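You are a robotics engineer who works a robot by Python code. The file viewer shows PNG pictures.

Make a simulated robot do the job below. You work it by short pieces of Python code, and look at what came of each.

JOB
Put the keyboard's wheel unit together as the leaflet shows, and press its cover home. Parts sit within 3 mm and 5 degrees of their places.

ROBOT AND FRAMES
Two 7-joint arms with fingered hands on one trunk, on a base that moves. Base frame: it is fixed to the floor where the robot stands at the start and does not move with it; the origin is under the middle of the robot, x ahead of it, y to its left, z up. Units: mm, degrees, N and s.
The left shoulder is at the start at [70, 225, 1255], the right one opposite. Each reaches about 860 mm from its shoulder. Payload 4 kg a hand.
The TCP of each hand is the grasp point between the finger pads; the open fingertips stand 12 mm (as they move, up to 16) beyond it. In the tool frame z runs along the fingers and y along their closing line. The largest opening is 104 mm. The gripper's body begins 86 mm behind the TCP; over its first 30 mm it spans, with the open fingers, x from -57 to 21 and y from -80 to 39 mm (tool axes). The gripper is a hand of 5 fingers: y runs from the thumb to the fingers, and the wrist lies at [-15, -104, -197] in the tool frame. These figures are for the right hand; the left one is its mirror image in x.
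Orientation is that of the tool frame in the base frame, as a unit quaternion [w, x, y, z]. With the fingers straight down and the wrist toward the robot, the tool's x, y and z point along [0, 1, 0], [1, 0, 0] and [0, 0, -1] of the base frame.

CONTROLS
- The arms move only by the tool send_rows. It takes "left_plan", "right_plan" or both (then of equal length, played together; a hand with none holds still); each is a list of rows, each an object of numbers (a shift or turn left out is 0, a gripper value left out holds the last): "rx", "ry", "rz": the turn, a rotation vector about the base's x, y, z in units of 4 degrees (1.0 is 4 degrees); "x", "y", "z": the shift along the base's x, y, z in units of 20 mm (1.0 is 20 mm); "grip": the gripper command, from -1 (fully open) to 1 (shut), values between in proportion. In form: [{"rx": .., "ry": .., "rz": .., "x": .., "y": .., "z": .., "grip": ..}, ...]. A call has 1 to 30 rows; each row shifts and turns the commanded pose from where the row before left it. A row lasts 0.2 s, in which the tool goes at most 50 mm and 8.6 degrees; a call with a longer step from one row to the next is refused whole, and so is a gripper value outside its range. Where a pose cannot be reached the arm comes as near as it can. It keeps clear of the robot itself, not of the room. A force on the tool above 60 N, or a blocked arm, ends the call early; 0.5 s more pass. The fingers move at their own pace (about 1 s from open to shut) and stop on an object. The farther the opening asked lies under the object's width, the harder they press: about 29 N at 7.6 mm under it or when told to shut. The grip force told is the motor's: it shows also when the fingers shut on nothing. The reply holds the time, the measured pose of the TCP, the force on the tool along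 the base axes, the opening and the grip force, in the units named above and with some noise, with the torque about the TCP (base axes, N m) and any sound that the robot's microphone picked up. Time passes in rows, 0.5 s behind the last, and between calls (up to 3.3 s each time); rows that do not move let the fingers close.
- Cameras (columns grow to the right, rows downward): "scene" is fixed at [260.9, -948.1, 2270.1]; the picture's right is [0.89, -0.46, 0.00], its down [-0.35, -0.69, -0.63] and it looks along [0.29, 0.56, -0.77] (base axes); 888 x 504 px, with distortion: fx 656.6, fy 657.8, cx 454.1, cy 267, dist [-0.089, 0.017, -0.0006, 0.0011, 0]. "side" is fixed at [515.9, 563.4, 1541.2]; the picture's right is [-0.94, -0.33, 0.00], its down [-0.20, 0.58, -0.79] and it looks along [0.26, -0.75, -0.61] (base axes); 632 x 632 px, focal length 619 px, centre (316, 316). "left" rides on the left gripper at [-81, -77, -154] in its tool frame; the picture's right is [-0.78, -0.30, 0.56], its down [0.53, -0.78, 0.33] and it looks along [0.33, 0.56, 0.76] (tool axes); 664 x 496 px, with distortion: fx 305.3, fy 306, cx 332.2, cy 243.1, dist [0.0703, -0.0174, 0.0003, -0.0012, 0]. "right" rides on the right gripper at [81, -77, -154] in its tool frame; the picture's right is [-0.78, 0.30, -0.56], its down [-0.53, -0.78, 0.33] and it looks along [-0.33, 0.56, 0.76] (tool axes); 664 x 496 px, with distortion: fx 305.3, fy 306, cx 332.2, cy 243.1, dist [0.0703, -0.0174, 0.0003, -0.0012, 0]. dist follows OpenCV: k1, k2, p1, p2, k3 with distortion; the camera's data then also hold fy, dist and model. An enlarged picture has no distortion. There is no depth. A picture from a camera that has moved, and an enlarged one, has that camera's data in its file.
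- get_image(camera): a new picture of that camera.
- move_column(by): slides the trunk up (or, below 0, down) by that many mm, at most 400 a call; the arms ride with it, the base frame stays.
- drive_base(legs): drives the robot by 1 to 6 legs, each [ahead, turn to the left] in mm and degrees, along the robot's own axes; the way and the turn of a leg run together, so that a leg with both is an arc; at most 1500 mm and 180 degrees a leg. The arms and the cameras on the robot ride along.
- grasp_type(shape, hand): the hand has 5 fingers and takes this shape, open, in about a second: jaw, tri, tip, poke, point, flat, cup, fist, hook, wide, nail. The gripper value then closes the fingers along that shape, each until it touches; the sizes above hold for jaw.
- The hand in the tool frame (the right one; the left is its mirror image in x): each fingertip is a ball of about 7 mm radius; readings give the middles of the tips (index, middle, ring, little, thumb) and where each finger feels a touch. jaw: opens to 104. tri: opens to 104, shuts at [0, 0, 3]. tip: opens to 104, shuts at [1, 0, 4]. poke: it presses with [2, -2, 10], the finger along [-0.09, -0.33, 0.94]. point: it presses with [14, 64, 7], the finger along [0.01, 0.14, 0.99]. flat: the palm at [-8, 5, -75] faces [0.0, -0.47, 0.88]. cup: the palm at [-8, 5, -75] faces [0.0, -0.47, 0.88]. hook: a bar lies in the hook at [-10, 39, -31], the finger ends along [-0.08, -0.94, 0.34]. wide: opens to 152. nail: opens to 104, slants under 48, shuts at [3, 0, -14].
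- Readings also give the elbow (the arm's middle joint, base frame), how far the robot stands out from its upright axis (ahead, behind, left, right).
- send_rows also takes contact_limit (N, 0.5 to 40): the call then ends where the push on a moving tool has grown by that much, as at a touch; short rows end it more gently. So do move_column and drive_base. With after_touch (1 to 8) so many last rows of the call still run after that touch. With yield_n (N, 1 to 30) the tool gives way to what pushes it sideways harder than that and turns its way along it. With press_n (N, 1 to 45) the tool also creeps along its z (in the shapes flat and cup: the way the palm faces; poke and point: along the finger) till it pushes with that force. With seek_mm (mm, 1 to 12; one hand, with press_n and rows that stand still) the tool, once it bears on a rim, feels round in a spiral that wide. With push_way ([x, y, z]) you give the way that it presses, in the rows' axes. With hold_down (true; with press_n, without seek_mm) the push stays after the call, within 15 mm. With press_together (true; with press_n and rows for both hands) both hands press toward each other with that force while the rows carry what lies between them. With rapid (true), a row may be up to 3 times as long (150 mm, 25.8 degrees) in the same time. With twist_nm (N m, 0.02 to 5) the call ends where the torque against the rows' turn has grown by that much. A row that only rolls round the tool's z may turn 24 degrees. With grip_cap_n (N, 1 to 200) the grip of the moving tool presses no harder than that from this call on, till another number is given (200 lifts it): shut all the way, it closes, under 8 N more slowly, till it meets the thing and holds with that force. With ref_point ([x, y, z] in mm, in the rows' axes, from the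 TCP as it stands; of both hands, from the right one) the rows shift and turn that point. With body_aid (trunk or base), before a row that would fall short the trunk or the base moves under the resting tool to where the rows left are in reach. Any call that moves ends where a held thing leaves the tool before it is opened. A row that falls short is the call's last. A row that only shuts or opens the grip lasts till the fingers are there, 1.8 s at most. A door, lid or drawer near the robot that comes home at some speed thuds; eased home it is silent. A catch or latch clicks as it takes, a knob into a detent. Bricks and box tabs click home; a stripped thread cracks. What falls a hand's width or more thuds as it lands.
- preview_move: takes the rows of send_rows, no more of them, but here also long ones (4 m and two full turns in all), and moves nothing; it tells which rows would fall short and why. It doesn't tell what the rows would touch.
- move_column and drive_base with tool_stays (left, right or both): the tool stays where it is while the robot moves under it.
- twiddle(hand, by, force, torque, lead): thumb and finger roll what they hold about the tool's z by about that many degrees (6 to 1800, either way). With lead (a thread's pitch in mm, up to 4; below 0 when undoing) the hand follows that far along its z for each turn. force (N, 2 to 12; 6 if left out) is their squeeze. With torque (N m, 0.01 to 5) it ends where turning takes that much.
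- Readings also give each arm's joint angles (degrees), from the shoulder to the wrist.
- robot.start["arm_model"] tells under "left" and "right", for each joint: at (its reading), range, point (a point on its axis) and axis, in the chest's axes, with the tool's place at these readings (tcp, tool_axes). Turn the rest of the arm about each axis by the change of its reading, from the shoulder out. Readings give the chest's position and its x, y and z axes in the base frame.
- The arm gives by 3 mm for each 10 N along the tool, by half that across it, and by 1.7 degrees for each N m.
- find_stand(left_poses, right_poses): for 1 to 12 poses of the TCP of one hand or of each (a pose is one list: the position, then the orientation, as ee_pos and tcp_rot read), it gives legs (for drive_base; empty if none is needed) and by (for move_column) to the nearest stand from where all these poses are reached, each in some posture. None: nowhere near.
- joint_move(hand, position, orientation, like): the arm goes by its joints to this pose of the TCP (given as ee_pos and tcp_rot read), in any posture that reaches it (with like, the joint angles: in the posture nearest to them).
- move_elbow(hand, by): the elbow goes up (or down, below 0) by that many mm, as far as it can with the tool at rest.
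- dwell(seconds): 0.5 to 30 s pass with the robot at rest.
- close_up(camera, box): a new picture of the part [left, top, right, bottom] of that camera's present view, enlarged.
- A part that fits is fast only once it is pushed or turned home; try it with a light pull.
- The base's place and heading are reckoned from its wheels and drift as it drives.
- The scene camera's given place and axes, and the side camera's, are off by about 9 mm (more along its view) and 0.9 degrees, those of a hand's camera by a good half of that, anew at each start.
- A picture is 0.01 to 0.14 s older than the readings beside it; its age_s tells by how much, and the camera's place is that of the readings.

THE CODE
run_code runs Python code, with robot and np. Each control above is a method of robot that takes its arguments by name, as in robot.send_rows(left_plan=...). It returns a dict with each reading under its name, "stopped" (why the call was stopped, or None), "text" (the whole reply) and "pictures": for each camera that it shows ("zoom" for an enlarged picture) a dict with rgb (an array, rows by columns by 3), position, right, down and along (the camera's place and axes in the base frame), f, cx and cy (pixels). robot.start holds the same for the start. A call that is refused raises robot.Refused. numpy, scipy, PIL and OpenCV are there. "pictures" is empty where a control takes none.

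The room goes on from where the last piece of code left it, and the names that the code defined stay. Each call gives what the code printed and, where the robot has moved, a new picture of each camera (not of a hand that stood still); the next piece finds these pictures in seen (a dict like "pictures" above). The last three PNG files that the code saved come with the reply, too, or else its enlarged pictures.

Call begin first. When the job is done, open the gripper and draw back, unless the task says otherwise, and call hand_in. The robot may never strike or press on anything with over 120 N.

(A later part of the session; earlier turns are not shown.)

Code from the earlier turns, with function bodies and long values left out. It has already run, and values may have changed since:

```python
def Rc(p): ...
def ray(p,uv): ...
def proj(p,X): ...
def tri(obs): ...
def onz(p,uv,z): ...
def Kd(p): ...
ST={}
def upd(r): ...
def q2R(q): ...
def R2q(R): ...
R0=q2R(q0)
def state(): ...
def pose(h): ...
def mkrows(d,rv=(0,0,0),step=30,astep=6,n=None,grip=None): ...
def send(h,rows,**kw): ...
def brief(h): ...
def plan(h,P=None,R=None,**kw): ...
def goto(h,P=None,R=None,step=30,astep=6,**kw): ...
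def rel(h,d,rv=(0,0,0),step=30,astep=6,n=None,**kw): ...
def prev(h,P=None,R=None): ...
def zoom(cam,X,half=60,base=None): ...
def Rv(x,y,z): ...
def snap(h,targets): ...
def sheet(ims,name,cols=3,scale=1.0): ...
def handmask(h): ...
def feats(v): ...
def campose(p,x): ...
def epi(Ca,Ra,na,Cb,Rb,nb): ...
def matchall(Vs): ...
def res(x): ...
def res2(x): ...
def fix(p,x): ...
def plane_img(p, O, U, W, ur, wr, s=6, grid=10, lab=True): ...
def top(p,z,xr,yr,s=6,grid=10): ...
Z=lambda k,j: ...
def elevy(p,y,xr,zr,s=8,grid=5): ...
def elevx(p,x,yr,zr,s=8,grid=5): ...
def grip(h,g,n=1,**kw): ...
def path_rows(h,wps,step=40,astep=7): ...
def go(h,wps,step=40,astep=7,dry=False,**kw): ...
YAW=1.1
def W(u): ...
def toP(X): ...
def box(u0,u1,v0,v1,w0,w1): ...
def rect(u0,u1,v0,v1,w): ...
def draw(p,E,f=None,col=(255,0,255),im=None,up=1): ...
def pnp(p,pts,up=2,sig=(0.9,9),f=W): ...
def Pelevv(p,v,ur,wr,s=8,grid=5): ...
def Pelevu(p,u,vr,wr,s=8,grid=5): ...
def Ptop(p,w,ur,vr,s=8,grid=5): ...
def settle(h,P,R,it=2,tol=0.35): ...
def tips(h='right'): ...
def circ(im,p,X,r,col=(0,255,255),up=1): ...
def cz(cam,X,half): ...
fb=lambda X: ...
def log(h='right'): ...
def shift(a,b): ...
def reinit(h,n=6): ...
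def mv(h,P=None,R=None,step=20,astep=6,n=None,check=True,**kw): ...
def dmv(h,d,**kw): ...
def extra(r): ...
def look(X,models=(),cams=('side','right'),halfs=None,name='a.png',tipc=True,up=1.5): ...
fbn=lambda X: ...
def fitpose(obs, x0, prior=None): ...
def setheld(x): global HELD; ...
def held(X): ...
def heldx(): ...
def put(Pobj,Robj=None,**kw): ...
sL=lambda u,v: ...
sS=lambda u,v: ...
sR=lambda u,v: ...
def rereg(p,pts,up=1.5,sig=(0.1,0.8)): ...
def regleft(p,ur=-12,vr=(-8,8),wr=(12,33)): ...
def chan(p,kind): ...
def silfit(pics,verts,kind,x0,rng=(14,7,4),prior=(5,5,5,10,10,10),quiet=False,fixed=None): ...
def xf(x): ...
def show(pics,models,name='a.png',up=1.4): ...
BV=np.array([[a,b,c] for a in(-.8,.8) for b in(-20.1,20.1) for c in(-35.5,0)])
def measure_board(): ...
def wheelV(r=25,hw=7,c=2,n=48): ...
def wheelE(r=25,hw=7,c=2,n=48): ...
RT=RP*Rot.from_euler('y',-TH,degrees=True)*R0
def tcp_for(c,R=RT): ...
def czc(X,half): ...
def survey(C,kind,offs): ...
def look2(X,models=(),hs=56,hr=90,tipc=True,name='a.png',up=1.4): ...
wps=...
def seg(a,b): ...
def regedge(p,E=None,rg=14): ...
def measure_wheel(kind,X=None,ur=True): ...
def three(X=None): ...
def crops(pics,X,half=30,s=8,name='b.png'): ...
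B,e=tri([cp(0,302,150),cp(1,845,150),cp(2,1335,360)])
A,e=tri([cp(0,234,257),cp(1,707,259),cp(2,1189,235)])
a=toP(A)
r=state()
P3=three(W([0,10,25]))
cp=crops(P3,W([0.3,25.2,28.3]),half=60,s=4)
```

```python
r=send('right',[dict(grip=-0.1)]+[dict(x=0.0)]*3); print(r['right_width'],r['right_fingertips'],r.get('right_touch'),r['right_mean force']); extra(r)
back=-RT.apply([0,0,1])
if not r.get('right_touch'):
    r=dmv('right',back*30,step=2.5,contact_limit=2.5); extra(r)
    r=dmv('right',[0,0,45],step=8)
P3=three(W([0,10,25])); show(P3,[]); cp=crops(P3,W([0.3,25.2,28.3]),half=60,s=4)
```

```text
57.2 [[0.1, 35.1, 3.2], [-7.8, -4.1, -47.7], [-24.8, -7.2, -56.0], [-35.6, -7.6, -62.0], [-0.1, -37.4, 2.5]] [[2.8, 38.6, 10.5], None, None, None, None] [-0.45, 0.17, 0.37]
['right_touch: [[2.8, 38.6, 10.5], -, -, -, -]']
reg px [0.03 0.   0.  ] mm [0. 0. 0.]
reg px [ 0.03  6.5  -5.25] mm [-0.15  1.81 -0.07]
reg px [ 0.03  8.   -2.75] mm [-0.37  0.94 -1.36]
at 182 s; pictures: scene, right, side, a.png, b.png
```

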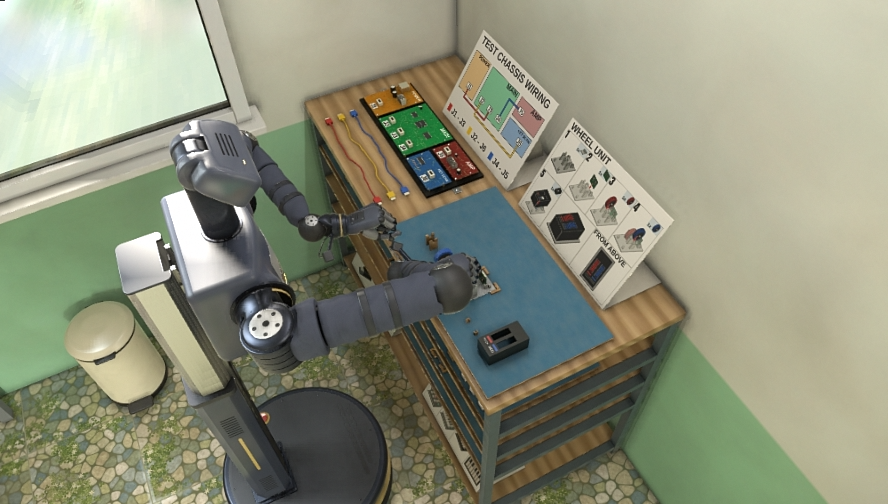

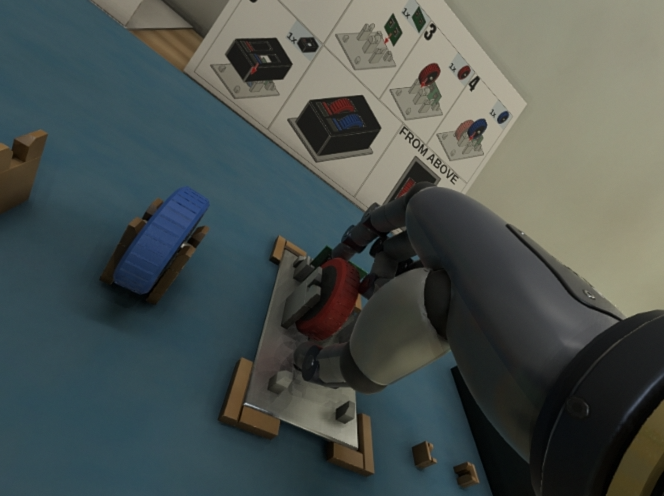

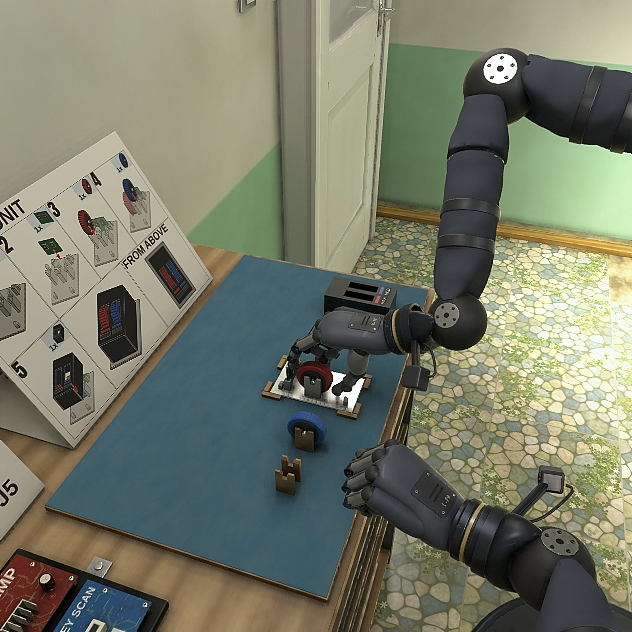

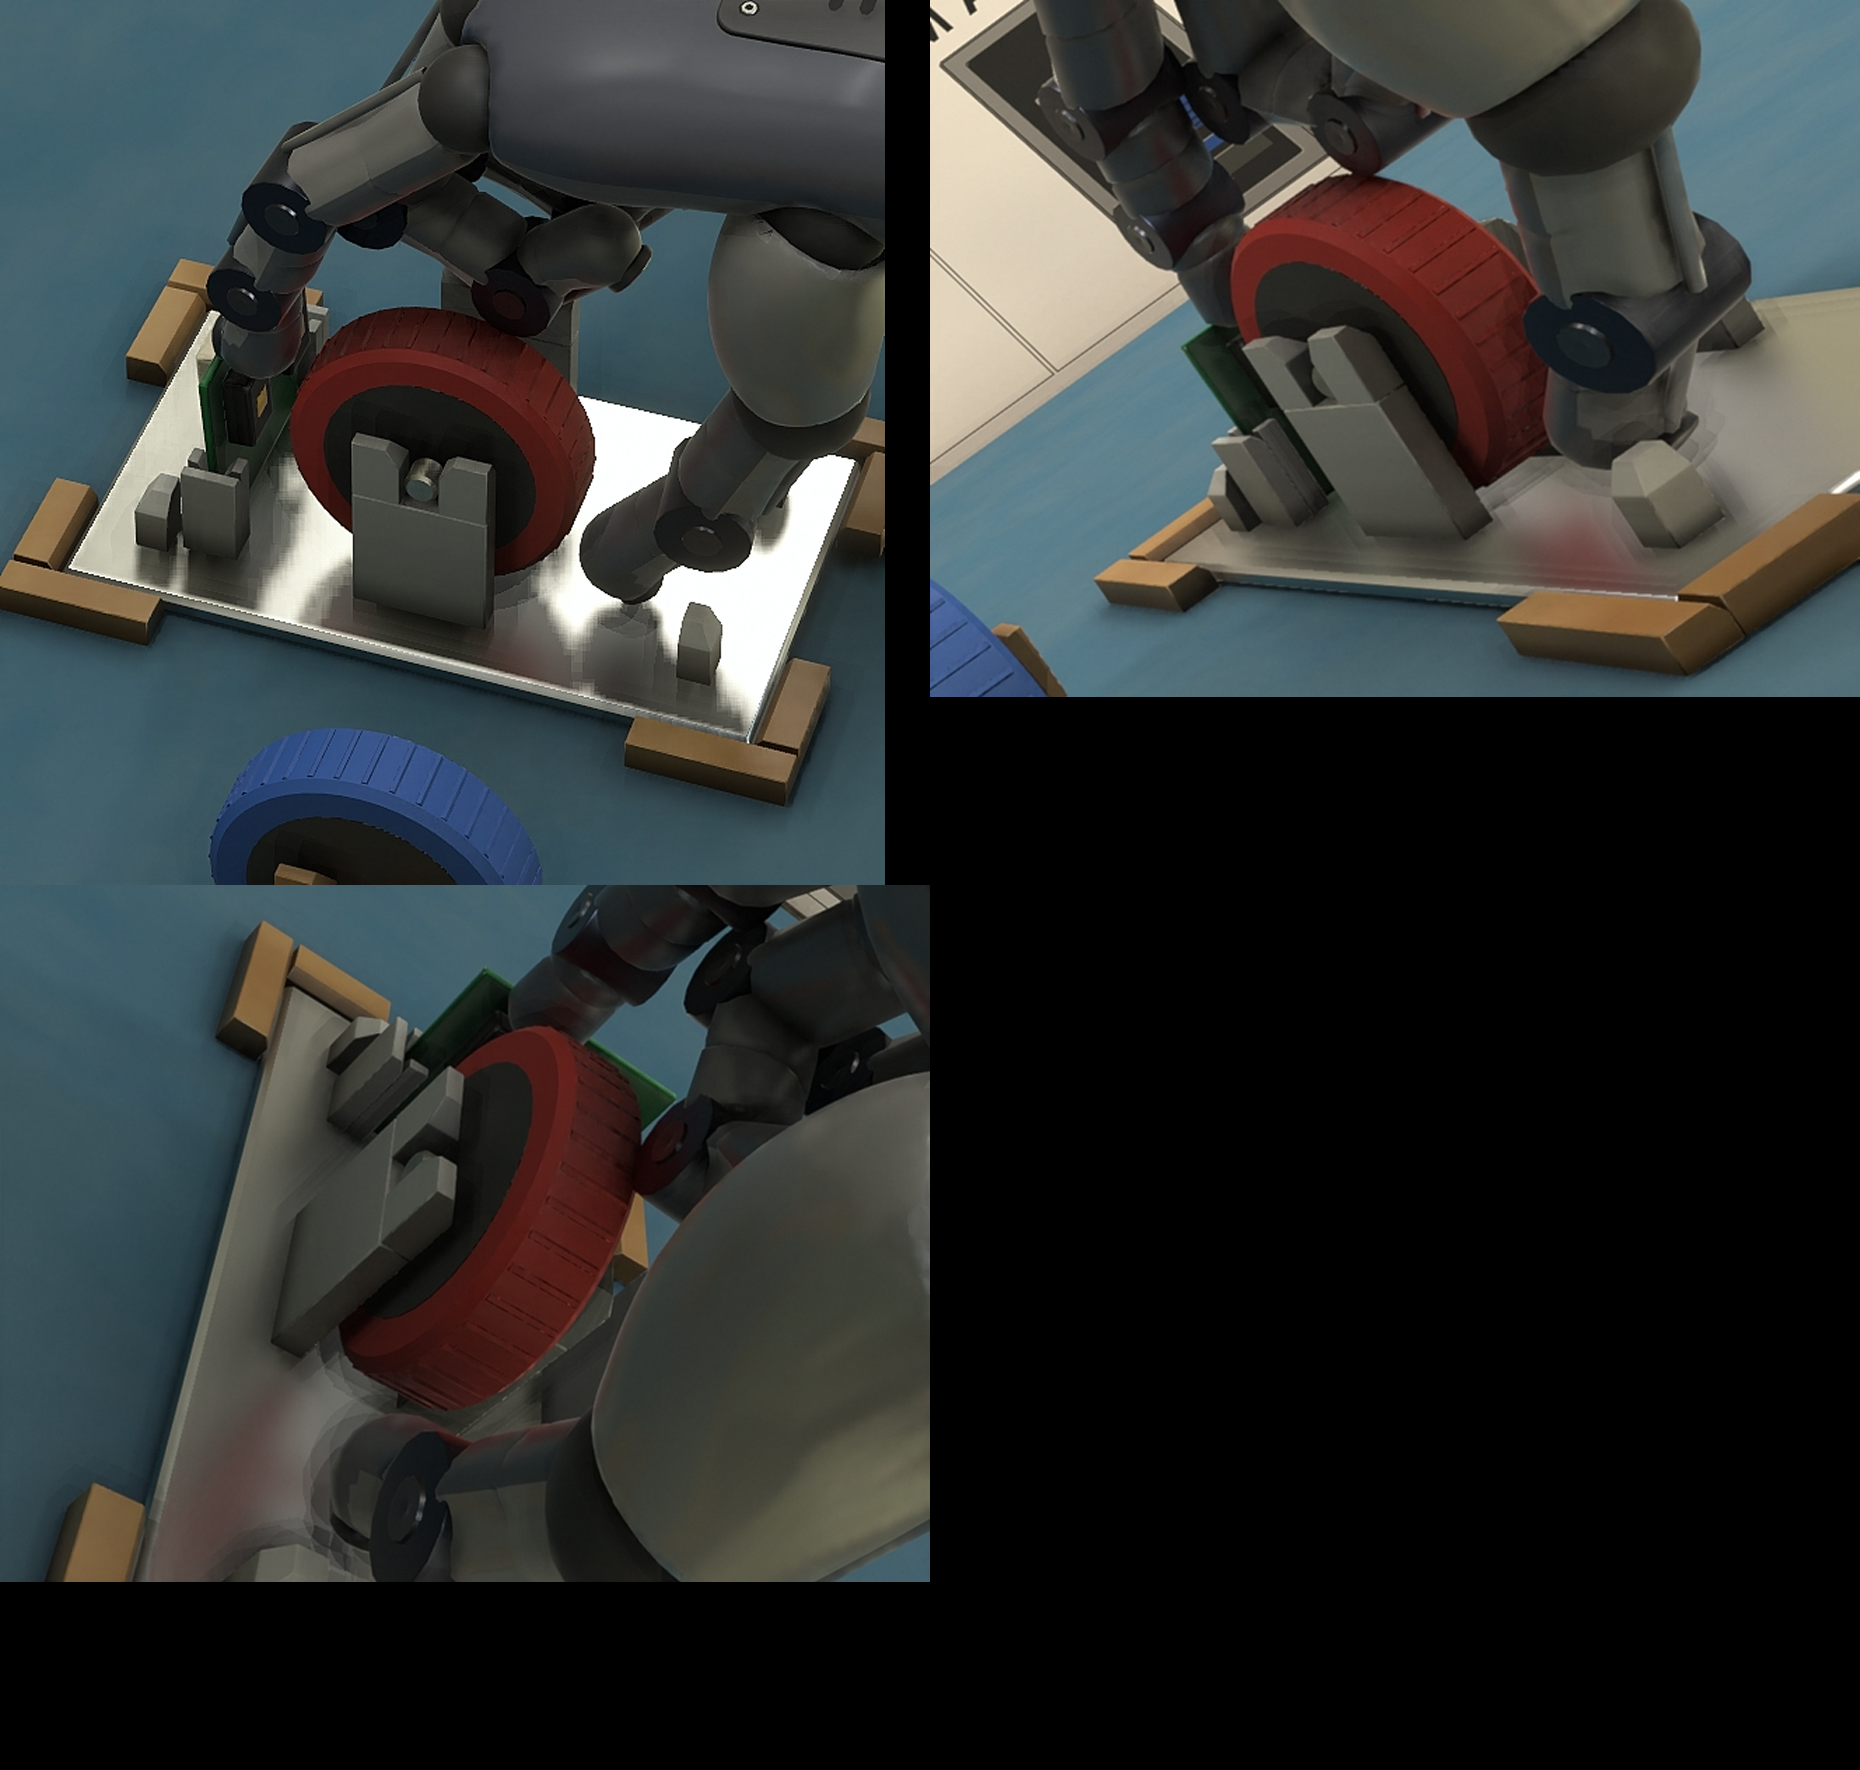

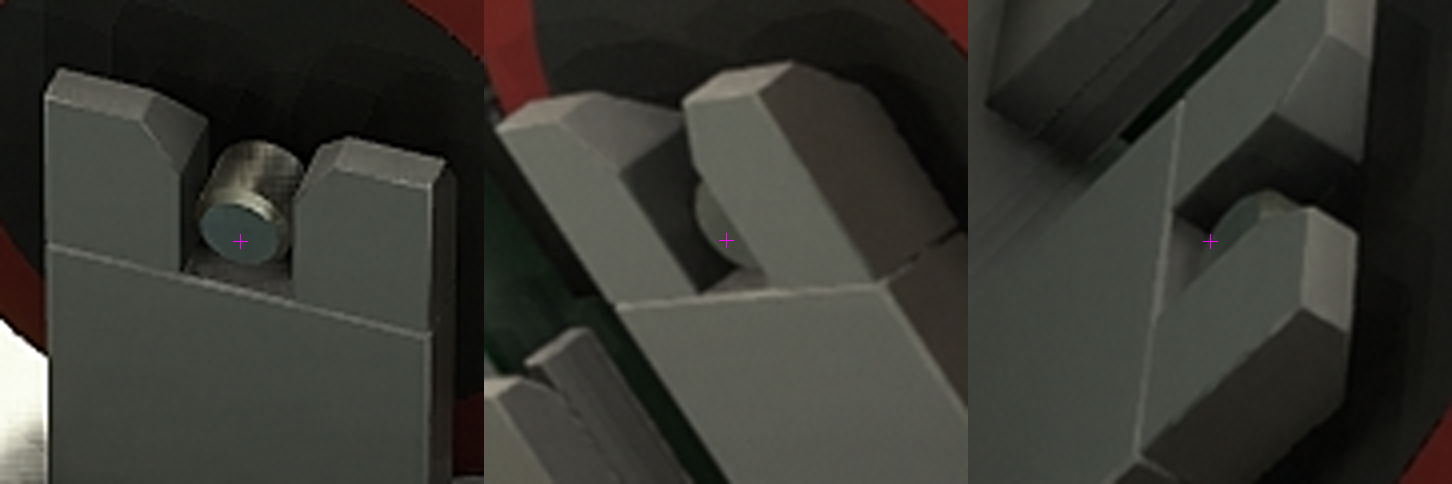

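```python
r=dmv('right',back*6,step=1.5); extra(r)
r=dmv('right',back*24,step=3,contact_limit=2.5); extra(r)
r=dmv('right',[0,0,45],step=8); extra(r)
P3=three(W([10,10,25])); show(P3[:2],[]); cp=crops(P3,W([0.3,25.2,28.3]),half=60,s=4)
x=silfit(P3[:2],BV,'green',np.r_[W([39.9,0,36]),0,0,YAW])
```

```text
cmd [730.36 -35.65 931.84] read-cmd [-0.36 -0.35 -0.24] [-0.08  0.08 -0.02] F [0.0, 0.3, 0.0] w 58.1 gf 0.1
[]
cmd [720.22 -35.84 953.59] read-cmd [ 0.78  0.04 -1.19] [-0.08  0.08 -0.02] F [0.6, 0.5, -0.1] w 58.1 gf 0.0
[]
cmd [720.22 -35.84 998.59] read-cmd [0.88 0.24 0.41] [-0.08  0.08 -0.02] F [-0.4, -0.5, -0.2] w 58.1 gf 0.2
[]
reg px [0.03 0.   0.  ] mm [0. 0. 0.]
reg px [ 0.03  7.   -5.75] mm [-0.16  1.96 -0.1 ]
reg px [ 0.03  8.   -0.5 ] mm [-0.14  1.42 -1.29]
fit [774.68 -45.6  930.52   0.46   3.19   1.47] in plate frame [41.69  0.2  36.52] n [42, 21] med 0.26962972623181347
at 187 s; pictures: scene, right, side, a.png, b.png
```

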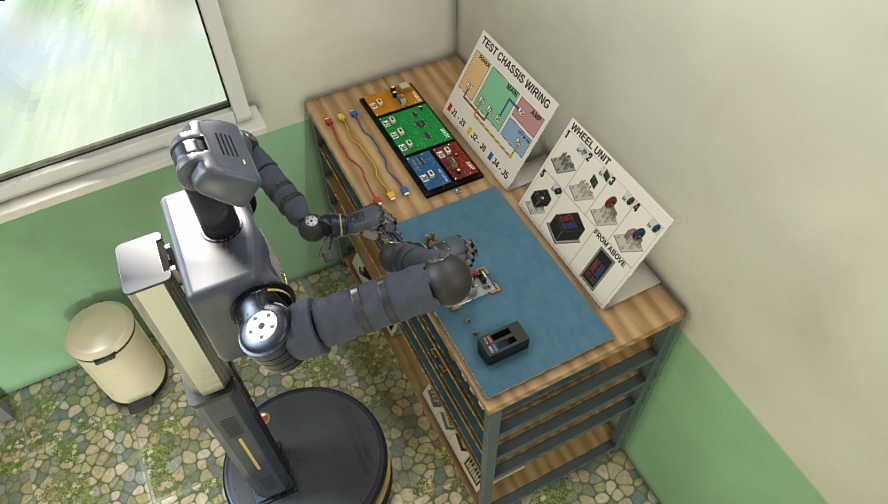

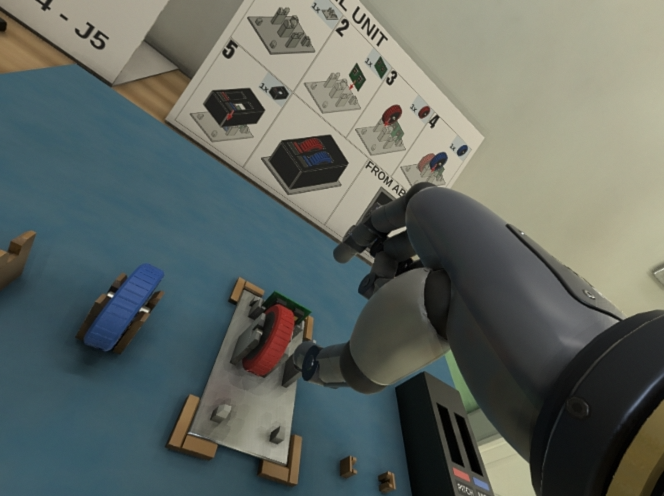

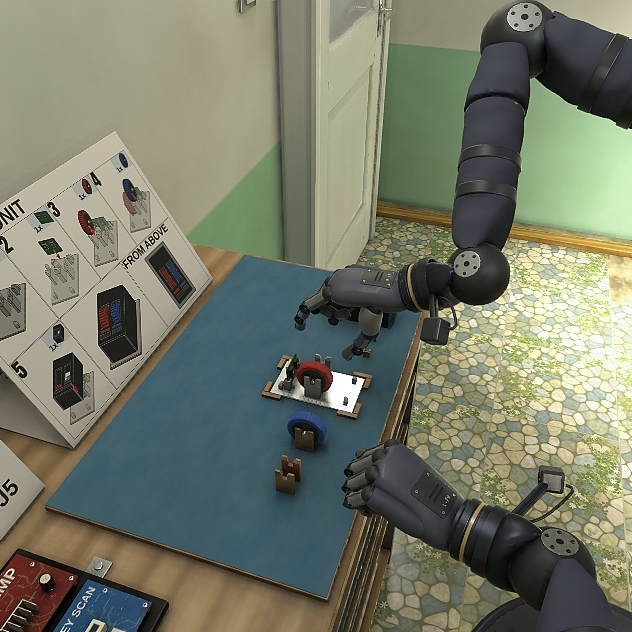

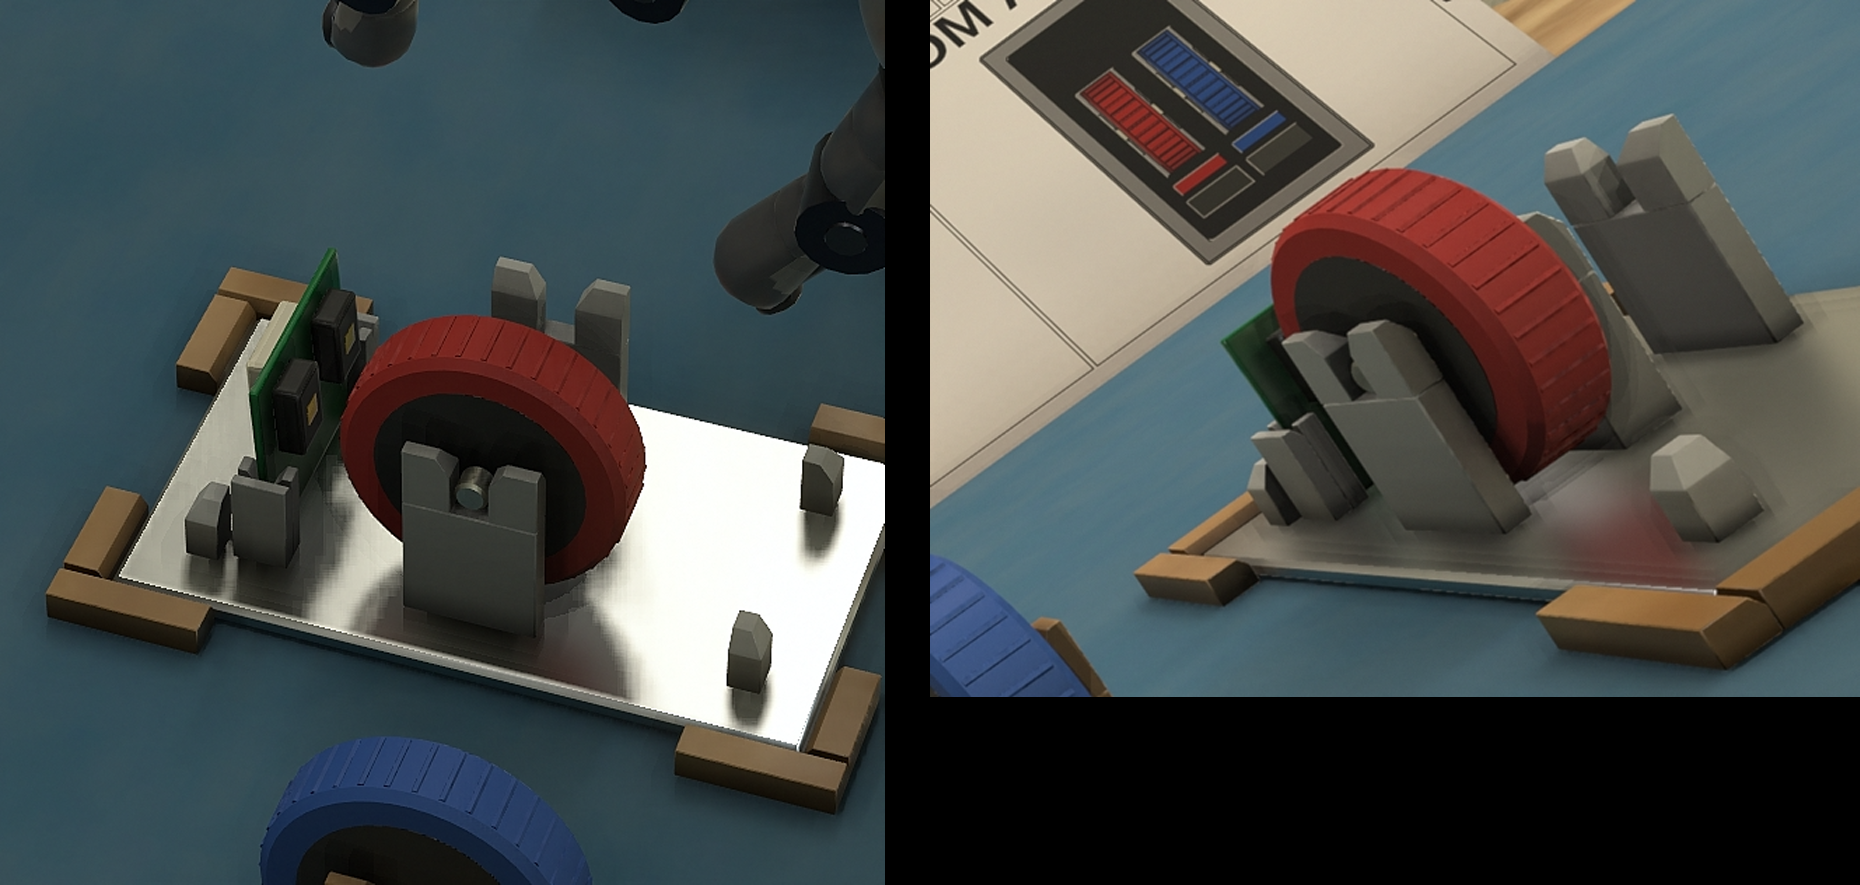

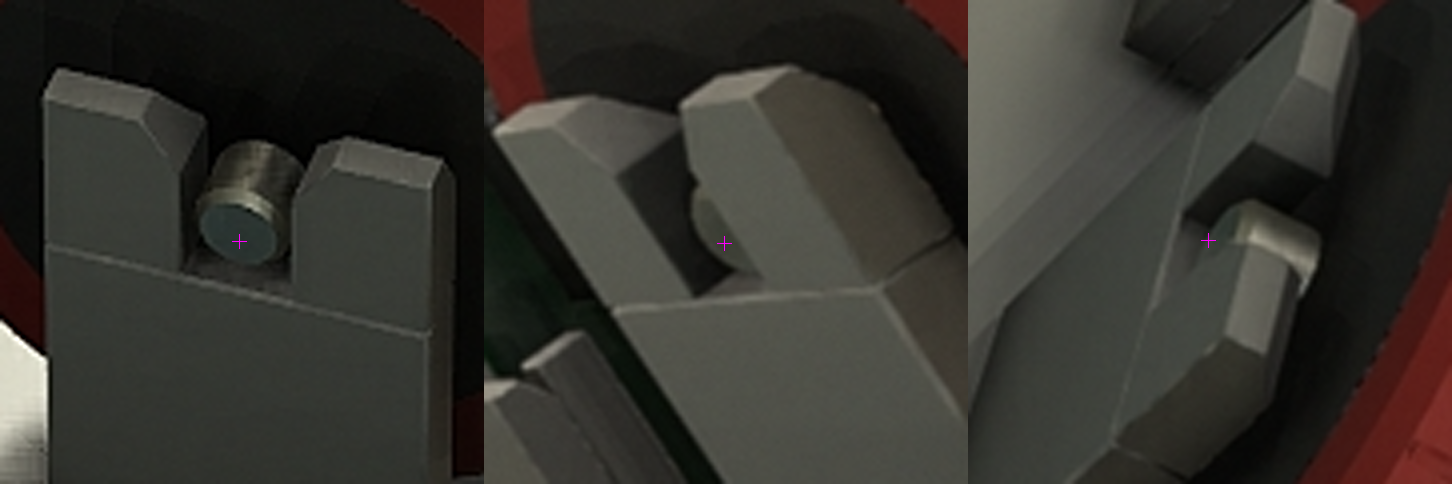

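```python
wback=[wps[2],wps[1],wps[0],([690,540,1080],R0)]
r=go('left',wback,step=30); brief('left')
BCN=np.array([711.6,57.2,921.7])
send('right',[dict(grip=-0.33),dict(x=0.0)])
mv('right',tcp_for(BCN)+[0,0,78],RT,step=20)
reinit('right',8)
mv('right',tcp_for(BCN)+[0,0,45],RT,step=8)
WV=wheelV(25.2,7.1,2)
xb2=survey(BCN,'blue',[np.array(d,float) for d in[(0,0,0),(0,-70,45),(50,-40,45),(0,-30,20)]])
```

```text
left pos [ 690.7  540.2 1079. ] rot-R0 [-0.16  0.   -0.32] F [0.5, -0.4, -0.5] T [-0.02, 0.0, -0.04] w 96.1 gf 0.1
cmd [ 710.22   56.67 1002.69] read-cmd [-0.62  0.73 -2.19] [-0.24  0.09 -0.41] F [0.2, 0.9, -0.2] w 69.9 gf 0.1
reinit [ 709.71   57.62 1002.26] [0.47 0.43 0.66] [  0.   -25.     0.82]
cmd [710.22  56.67 969.69] read-cmd [ 0.48 -0.07  1.21] [-0.14  0.01  0.28] F [0.1, 0.6, -0.2] w 69.9 gf 0.1
cmd [710.22  56.67 969.69] read-cmd [0.38 0.13 1.31] [-0.14  0.01  0.28] F [0.5, 0.5, 0.3] w 69.9 gf 0.0
cmd [ 710.22  -13.33 1014.69] read-cmd [ 0.48 -1.87  0.31] [ 0.04 -0.16  0.24] F [0.2, -0.4, -0.5] w 69.9 gf 0.1
cmd [ 760.22   16.67 1014.69] read-cmd [-0.12 -1.57  0.31] [-0.03  0.09  0.14] F [-0.1, 0.2, 0.7] w 69.9 gf 0.0
cmd [710.22  26.67 989.69] read-cmd [-1.32 -1.67 -0.39] [-0.08 -0.24  0.38] F [-0.3, -0.6, 0.8] w 69.9 gf 0.0
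cmd [710.22  56.67 969.69] read-cmd [ 1.18  0.03 -1.49] [-0.26  0.01  0.09] F [0.7, 0.2, 0.1] w 69.9 gf 0.1
fit [710.21  59.09 923.3   -0.53   0.     0.88] in plate frame [-20.76 106.1   29.3 ] n [35, 127, 97, 93] med 0.9041213299002882
at 206 s; pictures: scene, right, left, side, a.png
```

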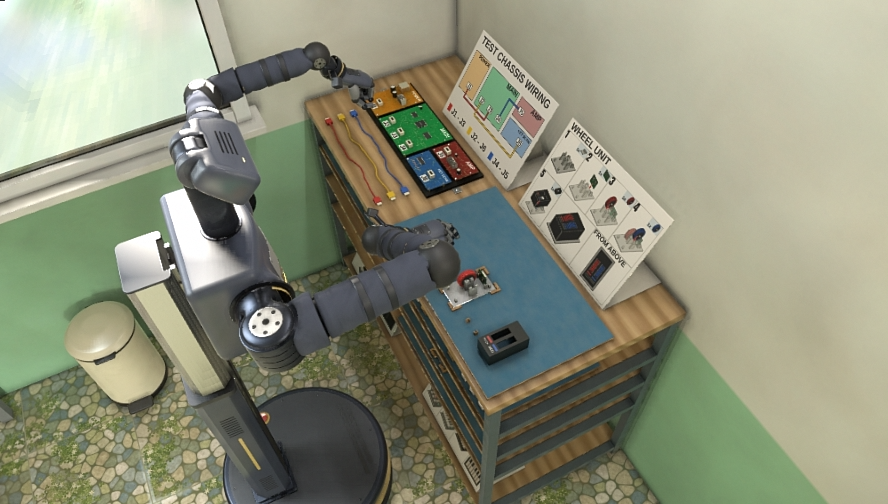

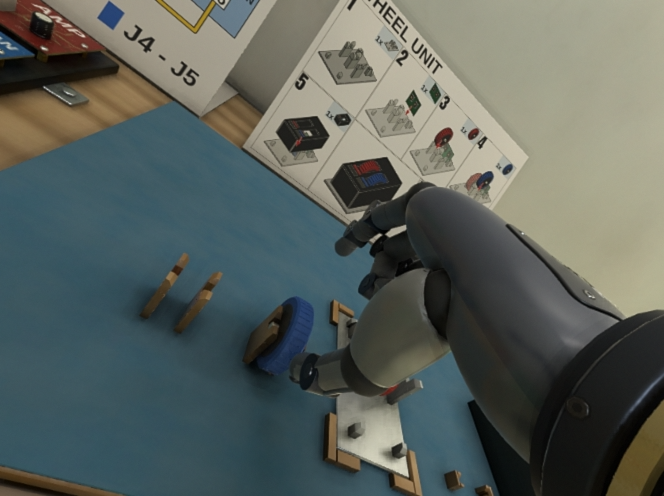

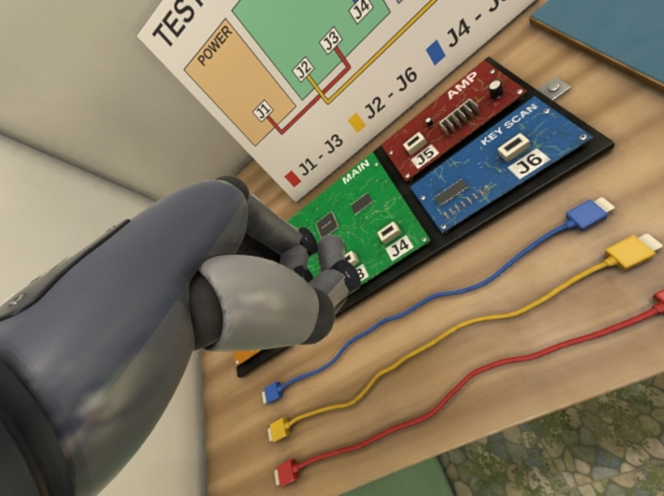

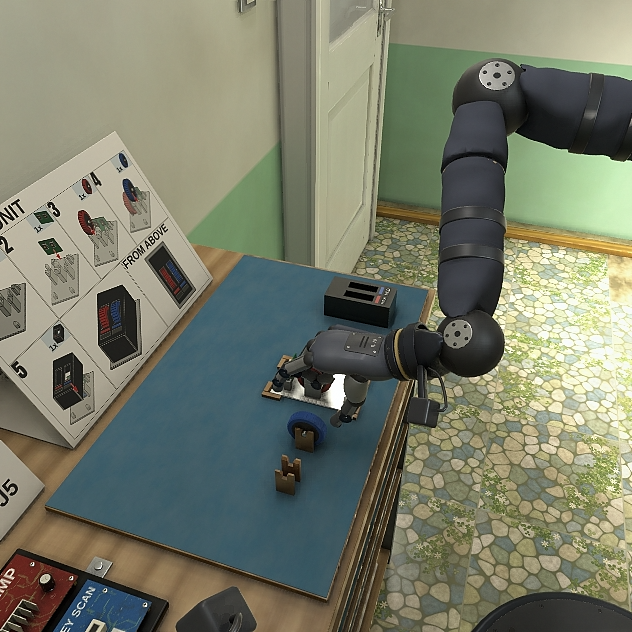

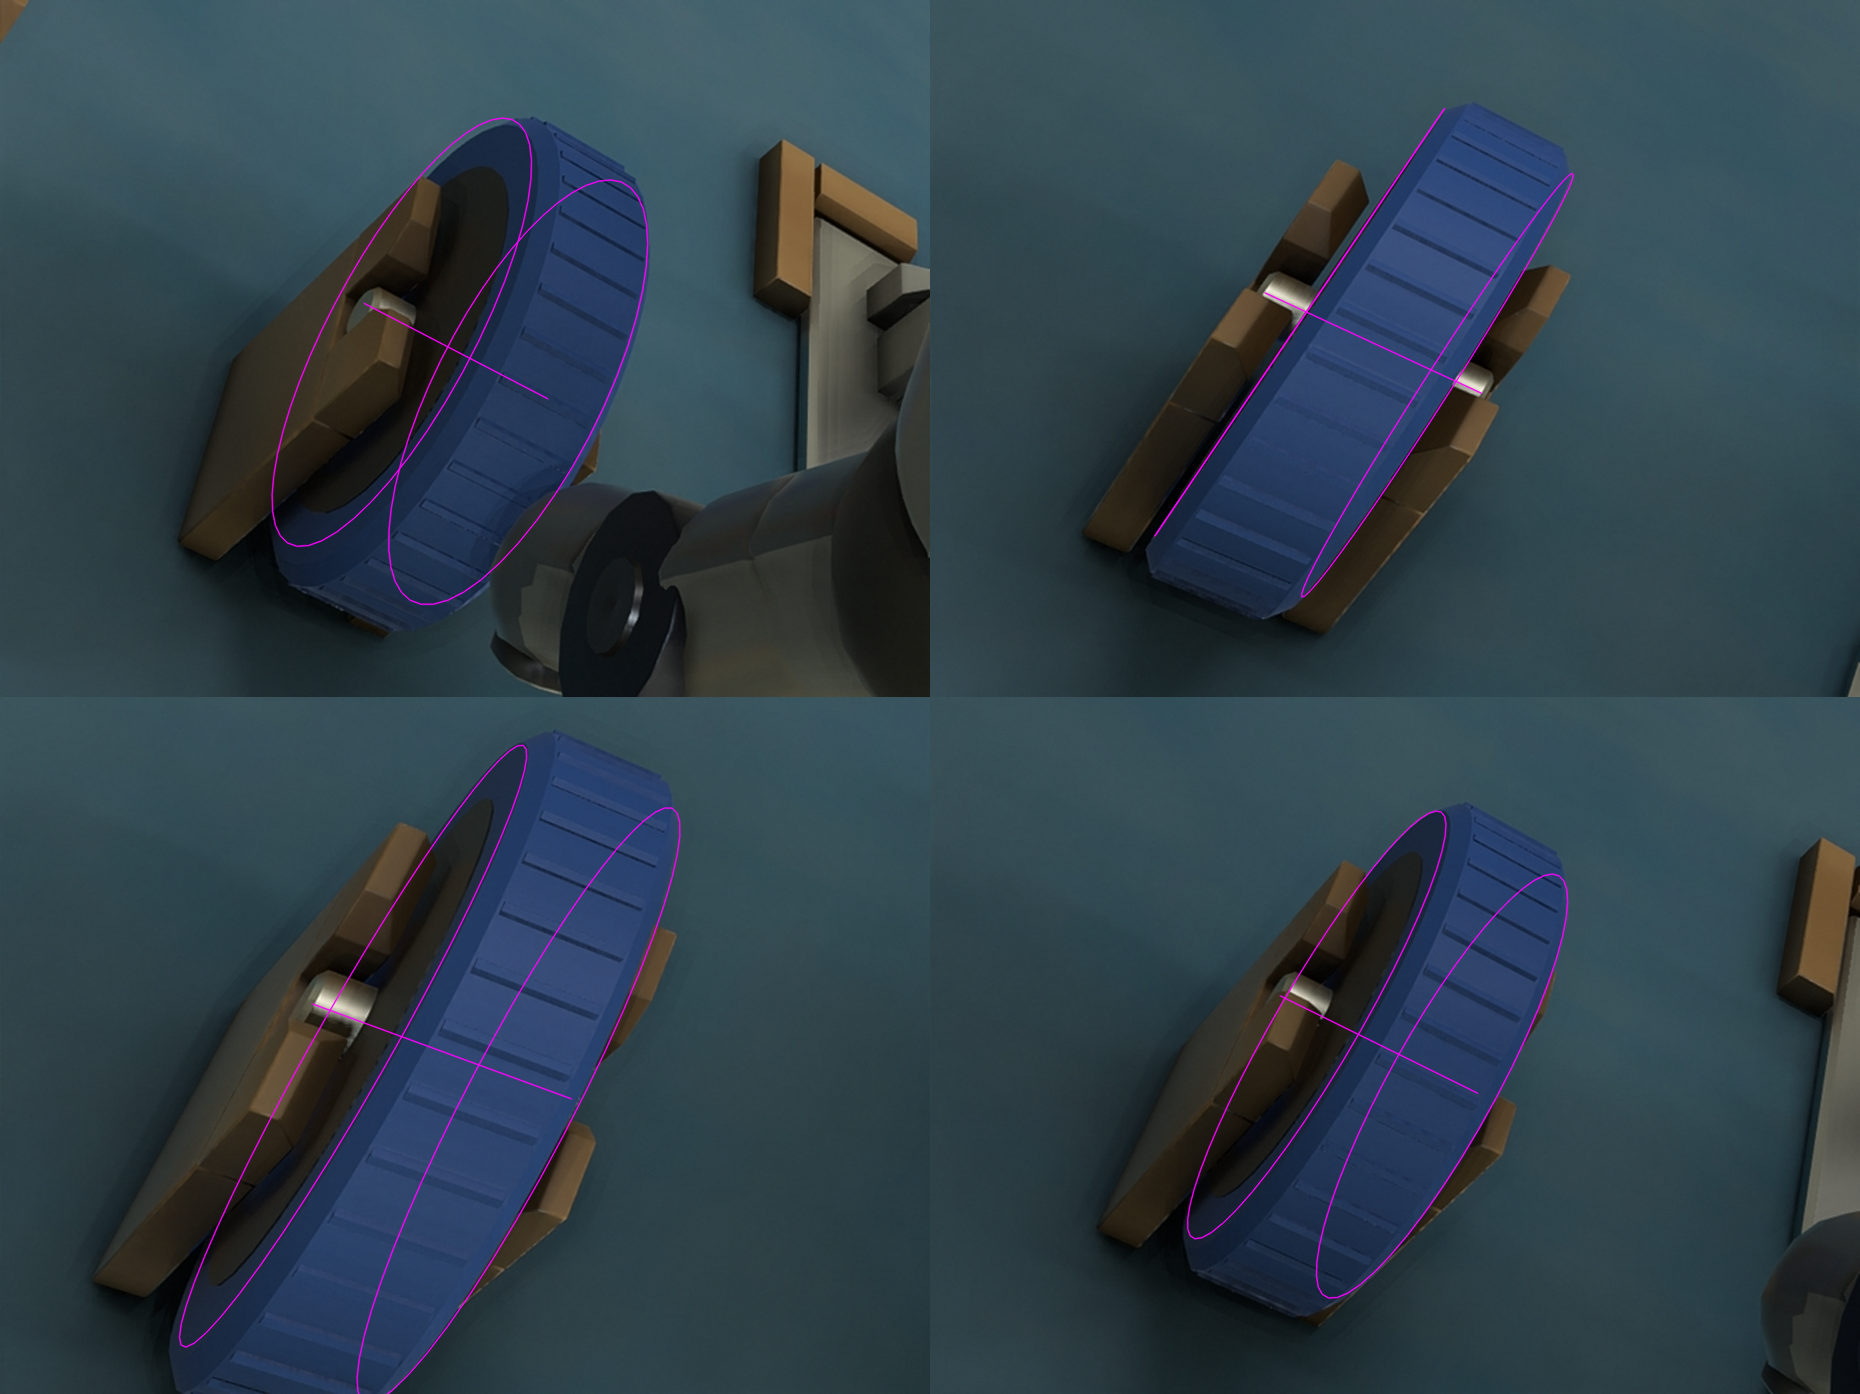

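```python
BC2=np.array([711.4,58.1,921.7])
mv('right',tcp_for(BC2)+[0,0,30],RT,step=5)
r=mv('right',tcp_for(BC2),RT,step=3,contact_limit=3); extra(r)
state(); print(ST['right_fingertips'])
WE=wheelE()
pics=look2(BC2,[(WE,xf(np.r_[BC2,0,0,YAW]))],hr=120)
```

```text
cmd [710.02  57.57 954.69] read-cmd [ 0.48 -0.27 -0.79] [-0.18  0.09  0.1 ] F [-0.1, -0.2, 0.0] w 69.9 gf 0.1
cmd [710.02  57.57 924.69] read-cmd [ 0.18 -1.47 -1.19] [-0.18  0.09  0.1 ] F [0.5, 0.1, -1.2] w 69.9 gf 0.1
[]
[[0.4, 42.1, 4.2], [-8.6, -4.2, -47.5], [-24.8, -7.2, -56.0], [-35.6, -7.6, -62.0], [-0.3, -42.9, 3.3]]
at 210 s; pictures: scene, right, side, a.png
```

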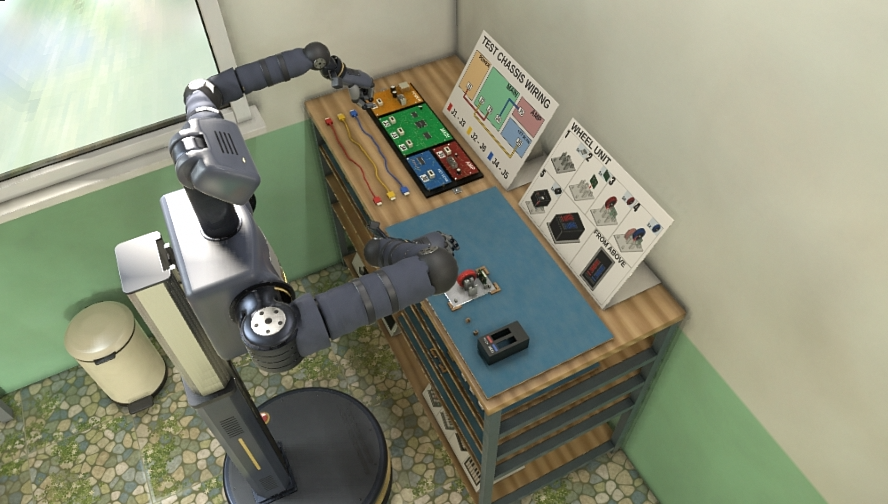

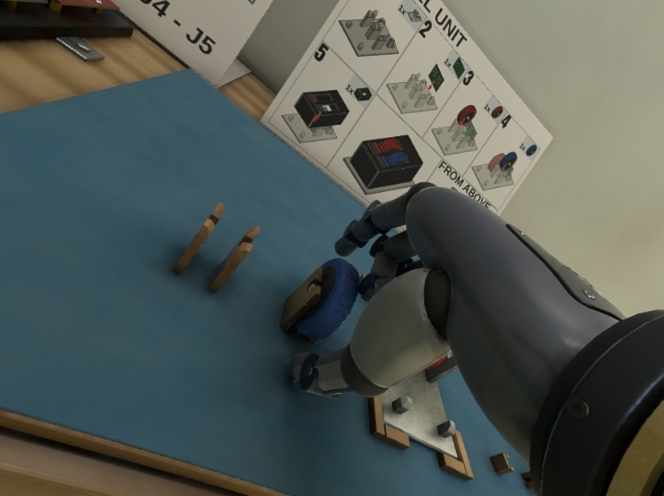

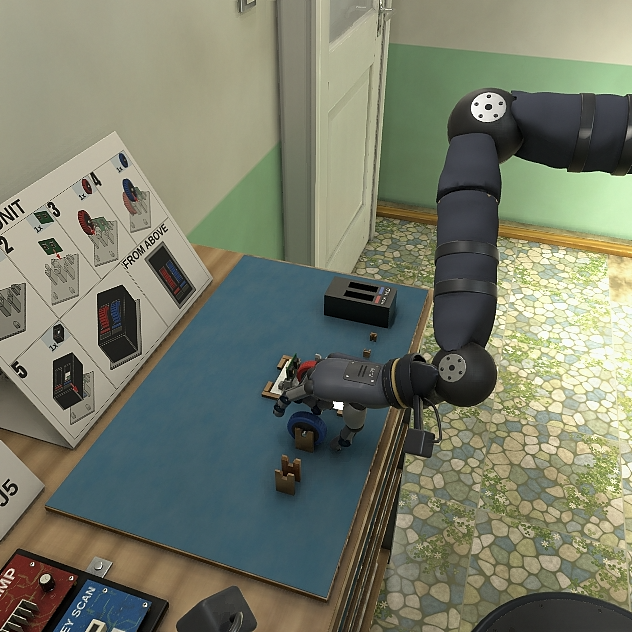

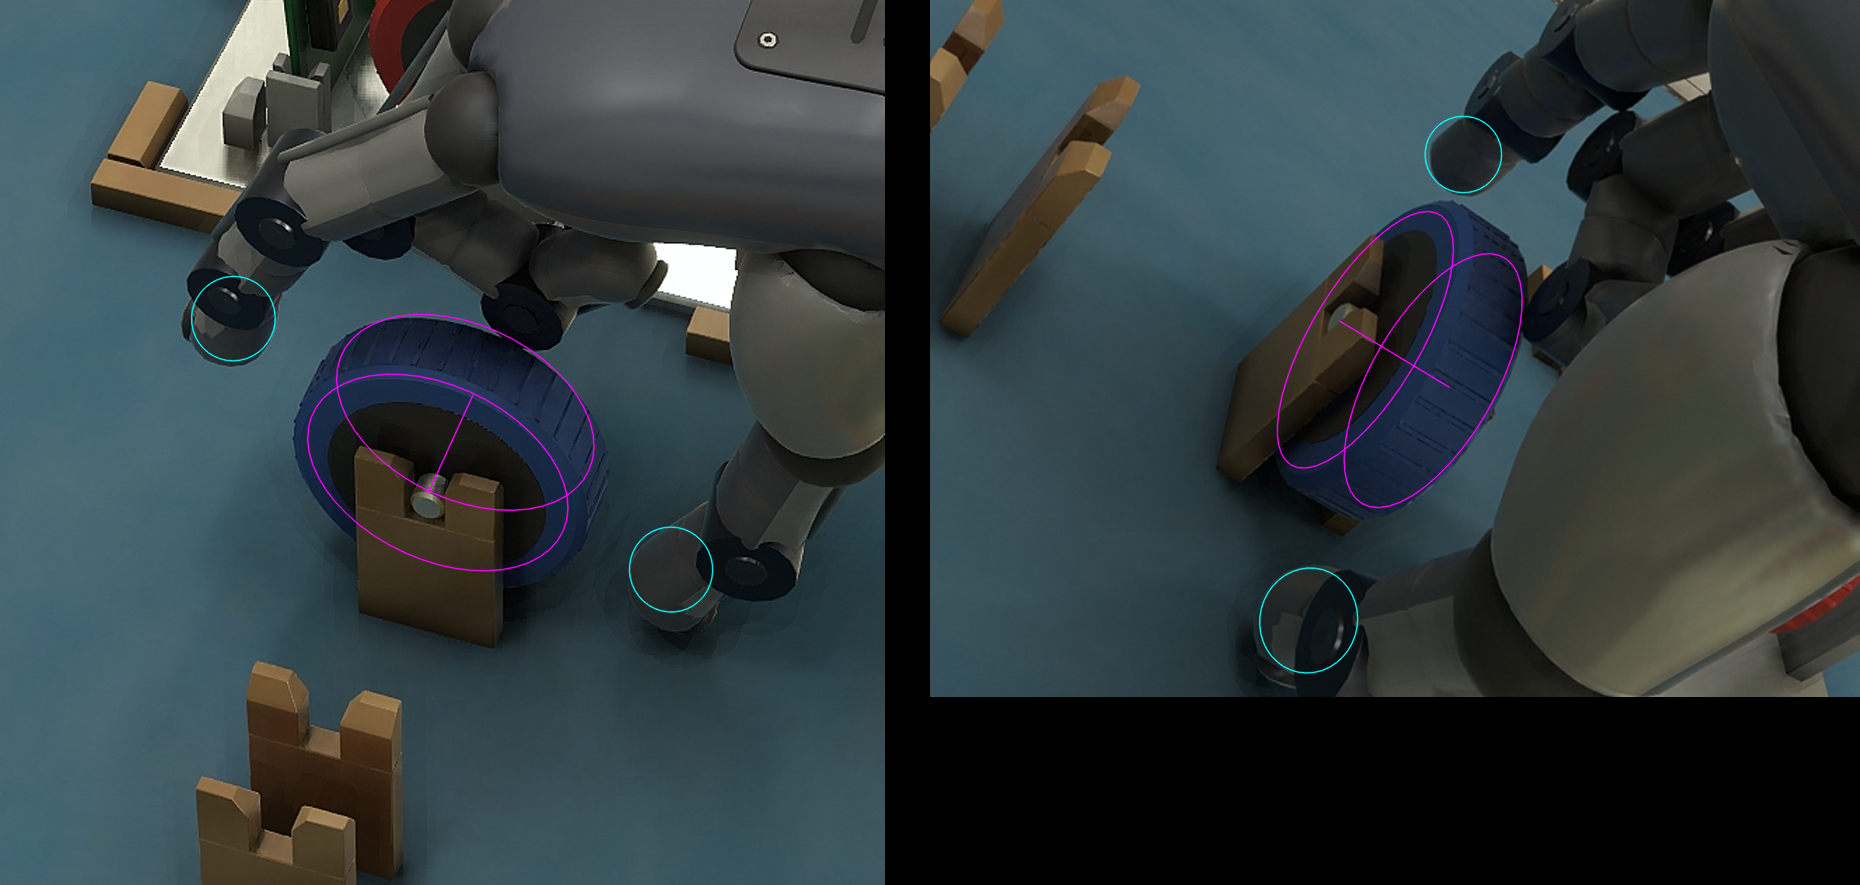

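```python
r=send('right',[dict(grip=-0.1)]+[dict(x=0.0)]*1)
r=send('right',[dict(grip=1.0)]+[dict(x=0.0)]*5,grip_cap_n=9)
r=upd(robot.dwell(seconds=1.0)); print(r['right_width'],r['right_grip_force'],r['right_fingertips'],r.get('right_touch'),r['right_mean force'])
t=r.get('right_touch')
if t and t[0] and t[4] and 40<r['right_width']<50:
    setheld(np.r_[BC2+RT.apply([0,-1.0,0]),0,0,YAW])
    r=dmv('right',[0,0,20],step=2,contact_limit=4); extra(r)
    r=dmv('right',[0,0,22],step=4); extra(r)
state()
pics=look2(held([0,0,0]),[(WE,held)],hr=100,tipc=False)
```

```text
43.8 9.0 [[0.1, 28.9, 3.5], [-9.9, -3.2, -59.1], [-26.6, -4.9, -66.3], [-37.6, -5.0, -70.1], [0.0, -30.8, 3.1]] [[-0.6, 24.6, 4.5], None, None, None, [0.7, -26.2, 2.9]] [-0.07, 0.17, 0.26]
cmd [710.02  57.57 944.69] read-cmd [ 1.28 -2.37  0.21] [-0.12 -0.16  0.2 ] F [0.3, -0.9, -0.5] w 43.8 gf 8.9
['right_touch: [[-0.4, 23.6, 4.4], -, -, -, [0.8, -26.3, 3.3]]']
cmd [710.02  57.57 966.69] read-cmd [ 0.38 -0.17 -0.79] [-0.06 -0.07  0.3 ] F [0.0, -0.5, -0.2] w 43.8 gf 9.2
['right_touch: [[-0.2, 24.0, 3.7], -, -, -, [-0.2, -25.5, 3.2]]']
at 219 s; pictures: scene, right, side, a.png
```

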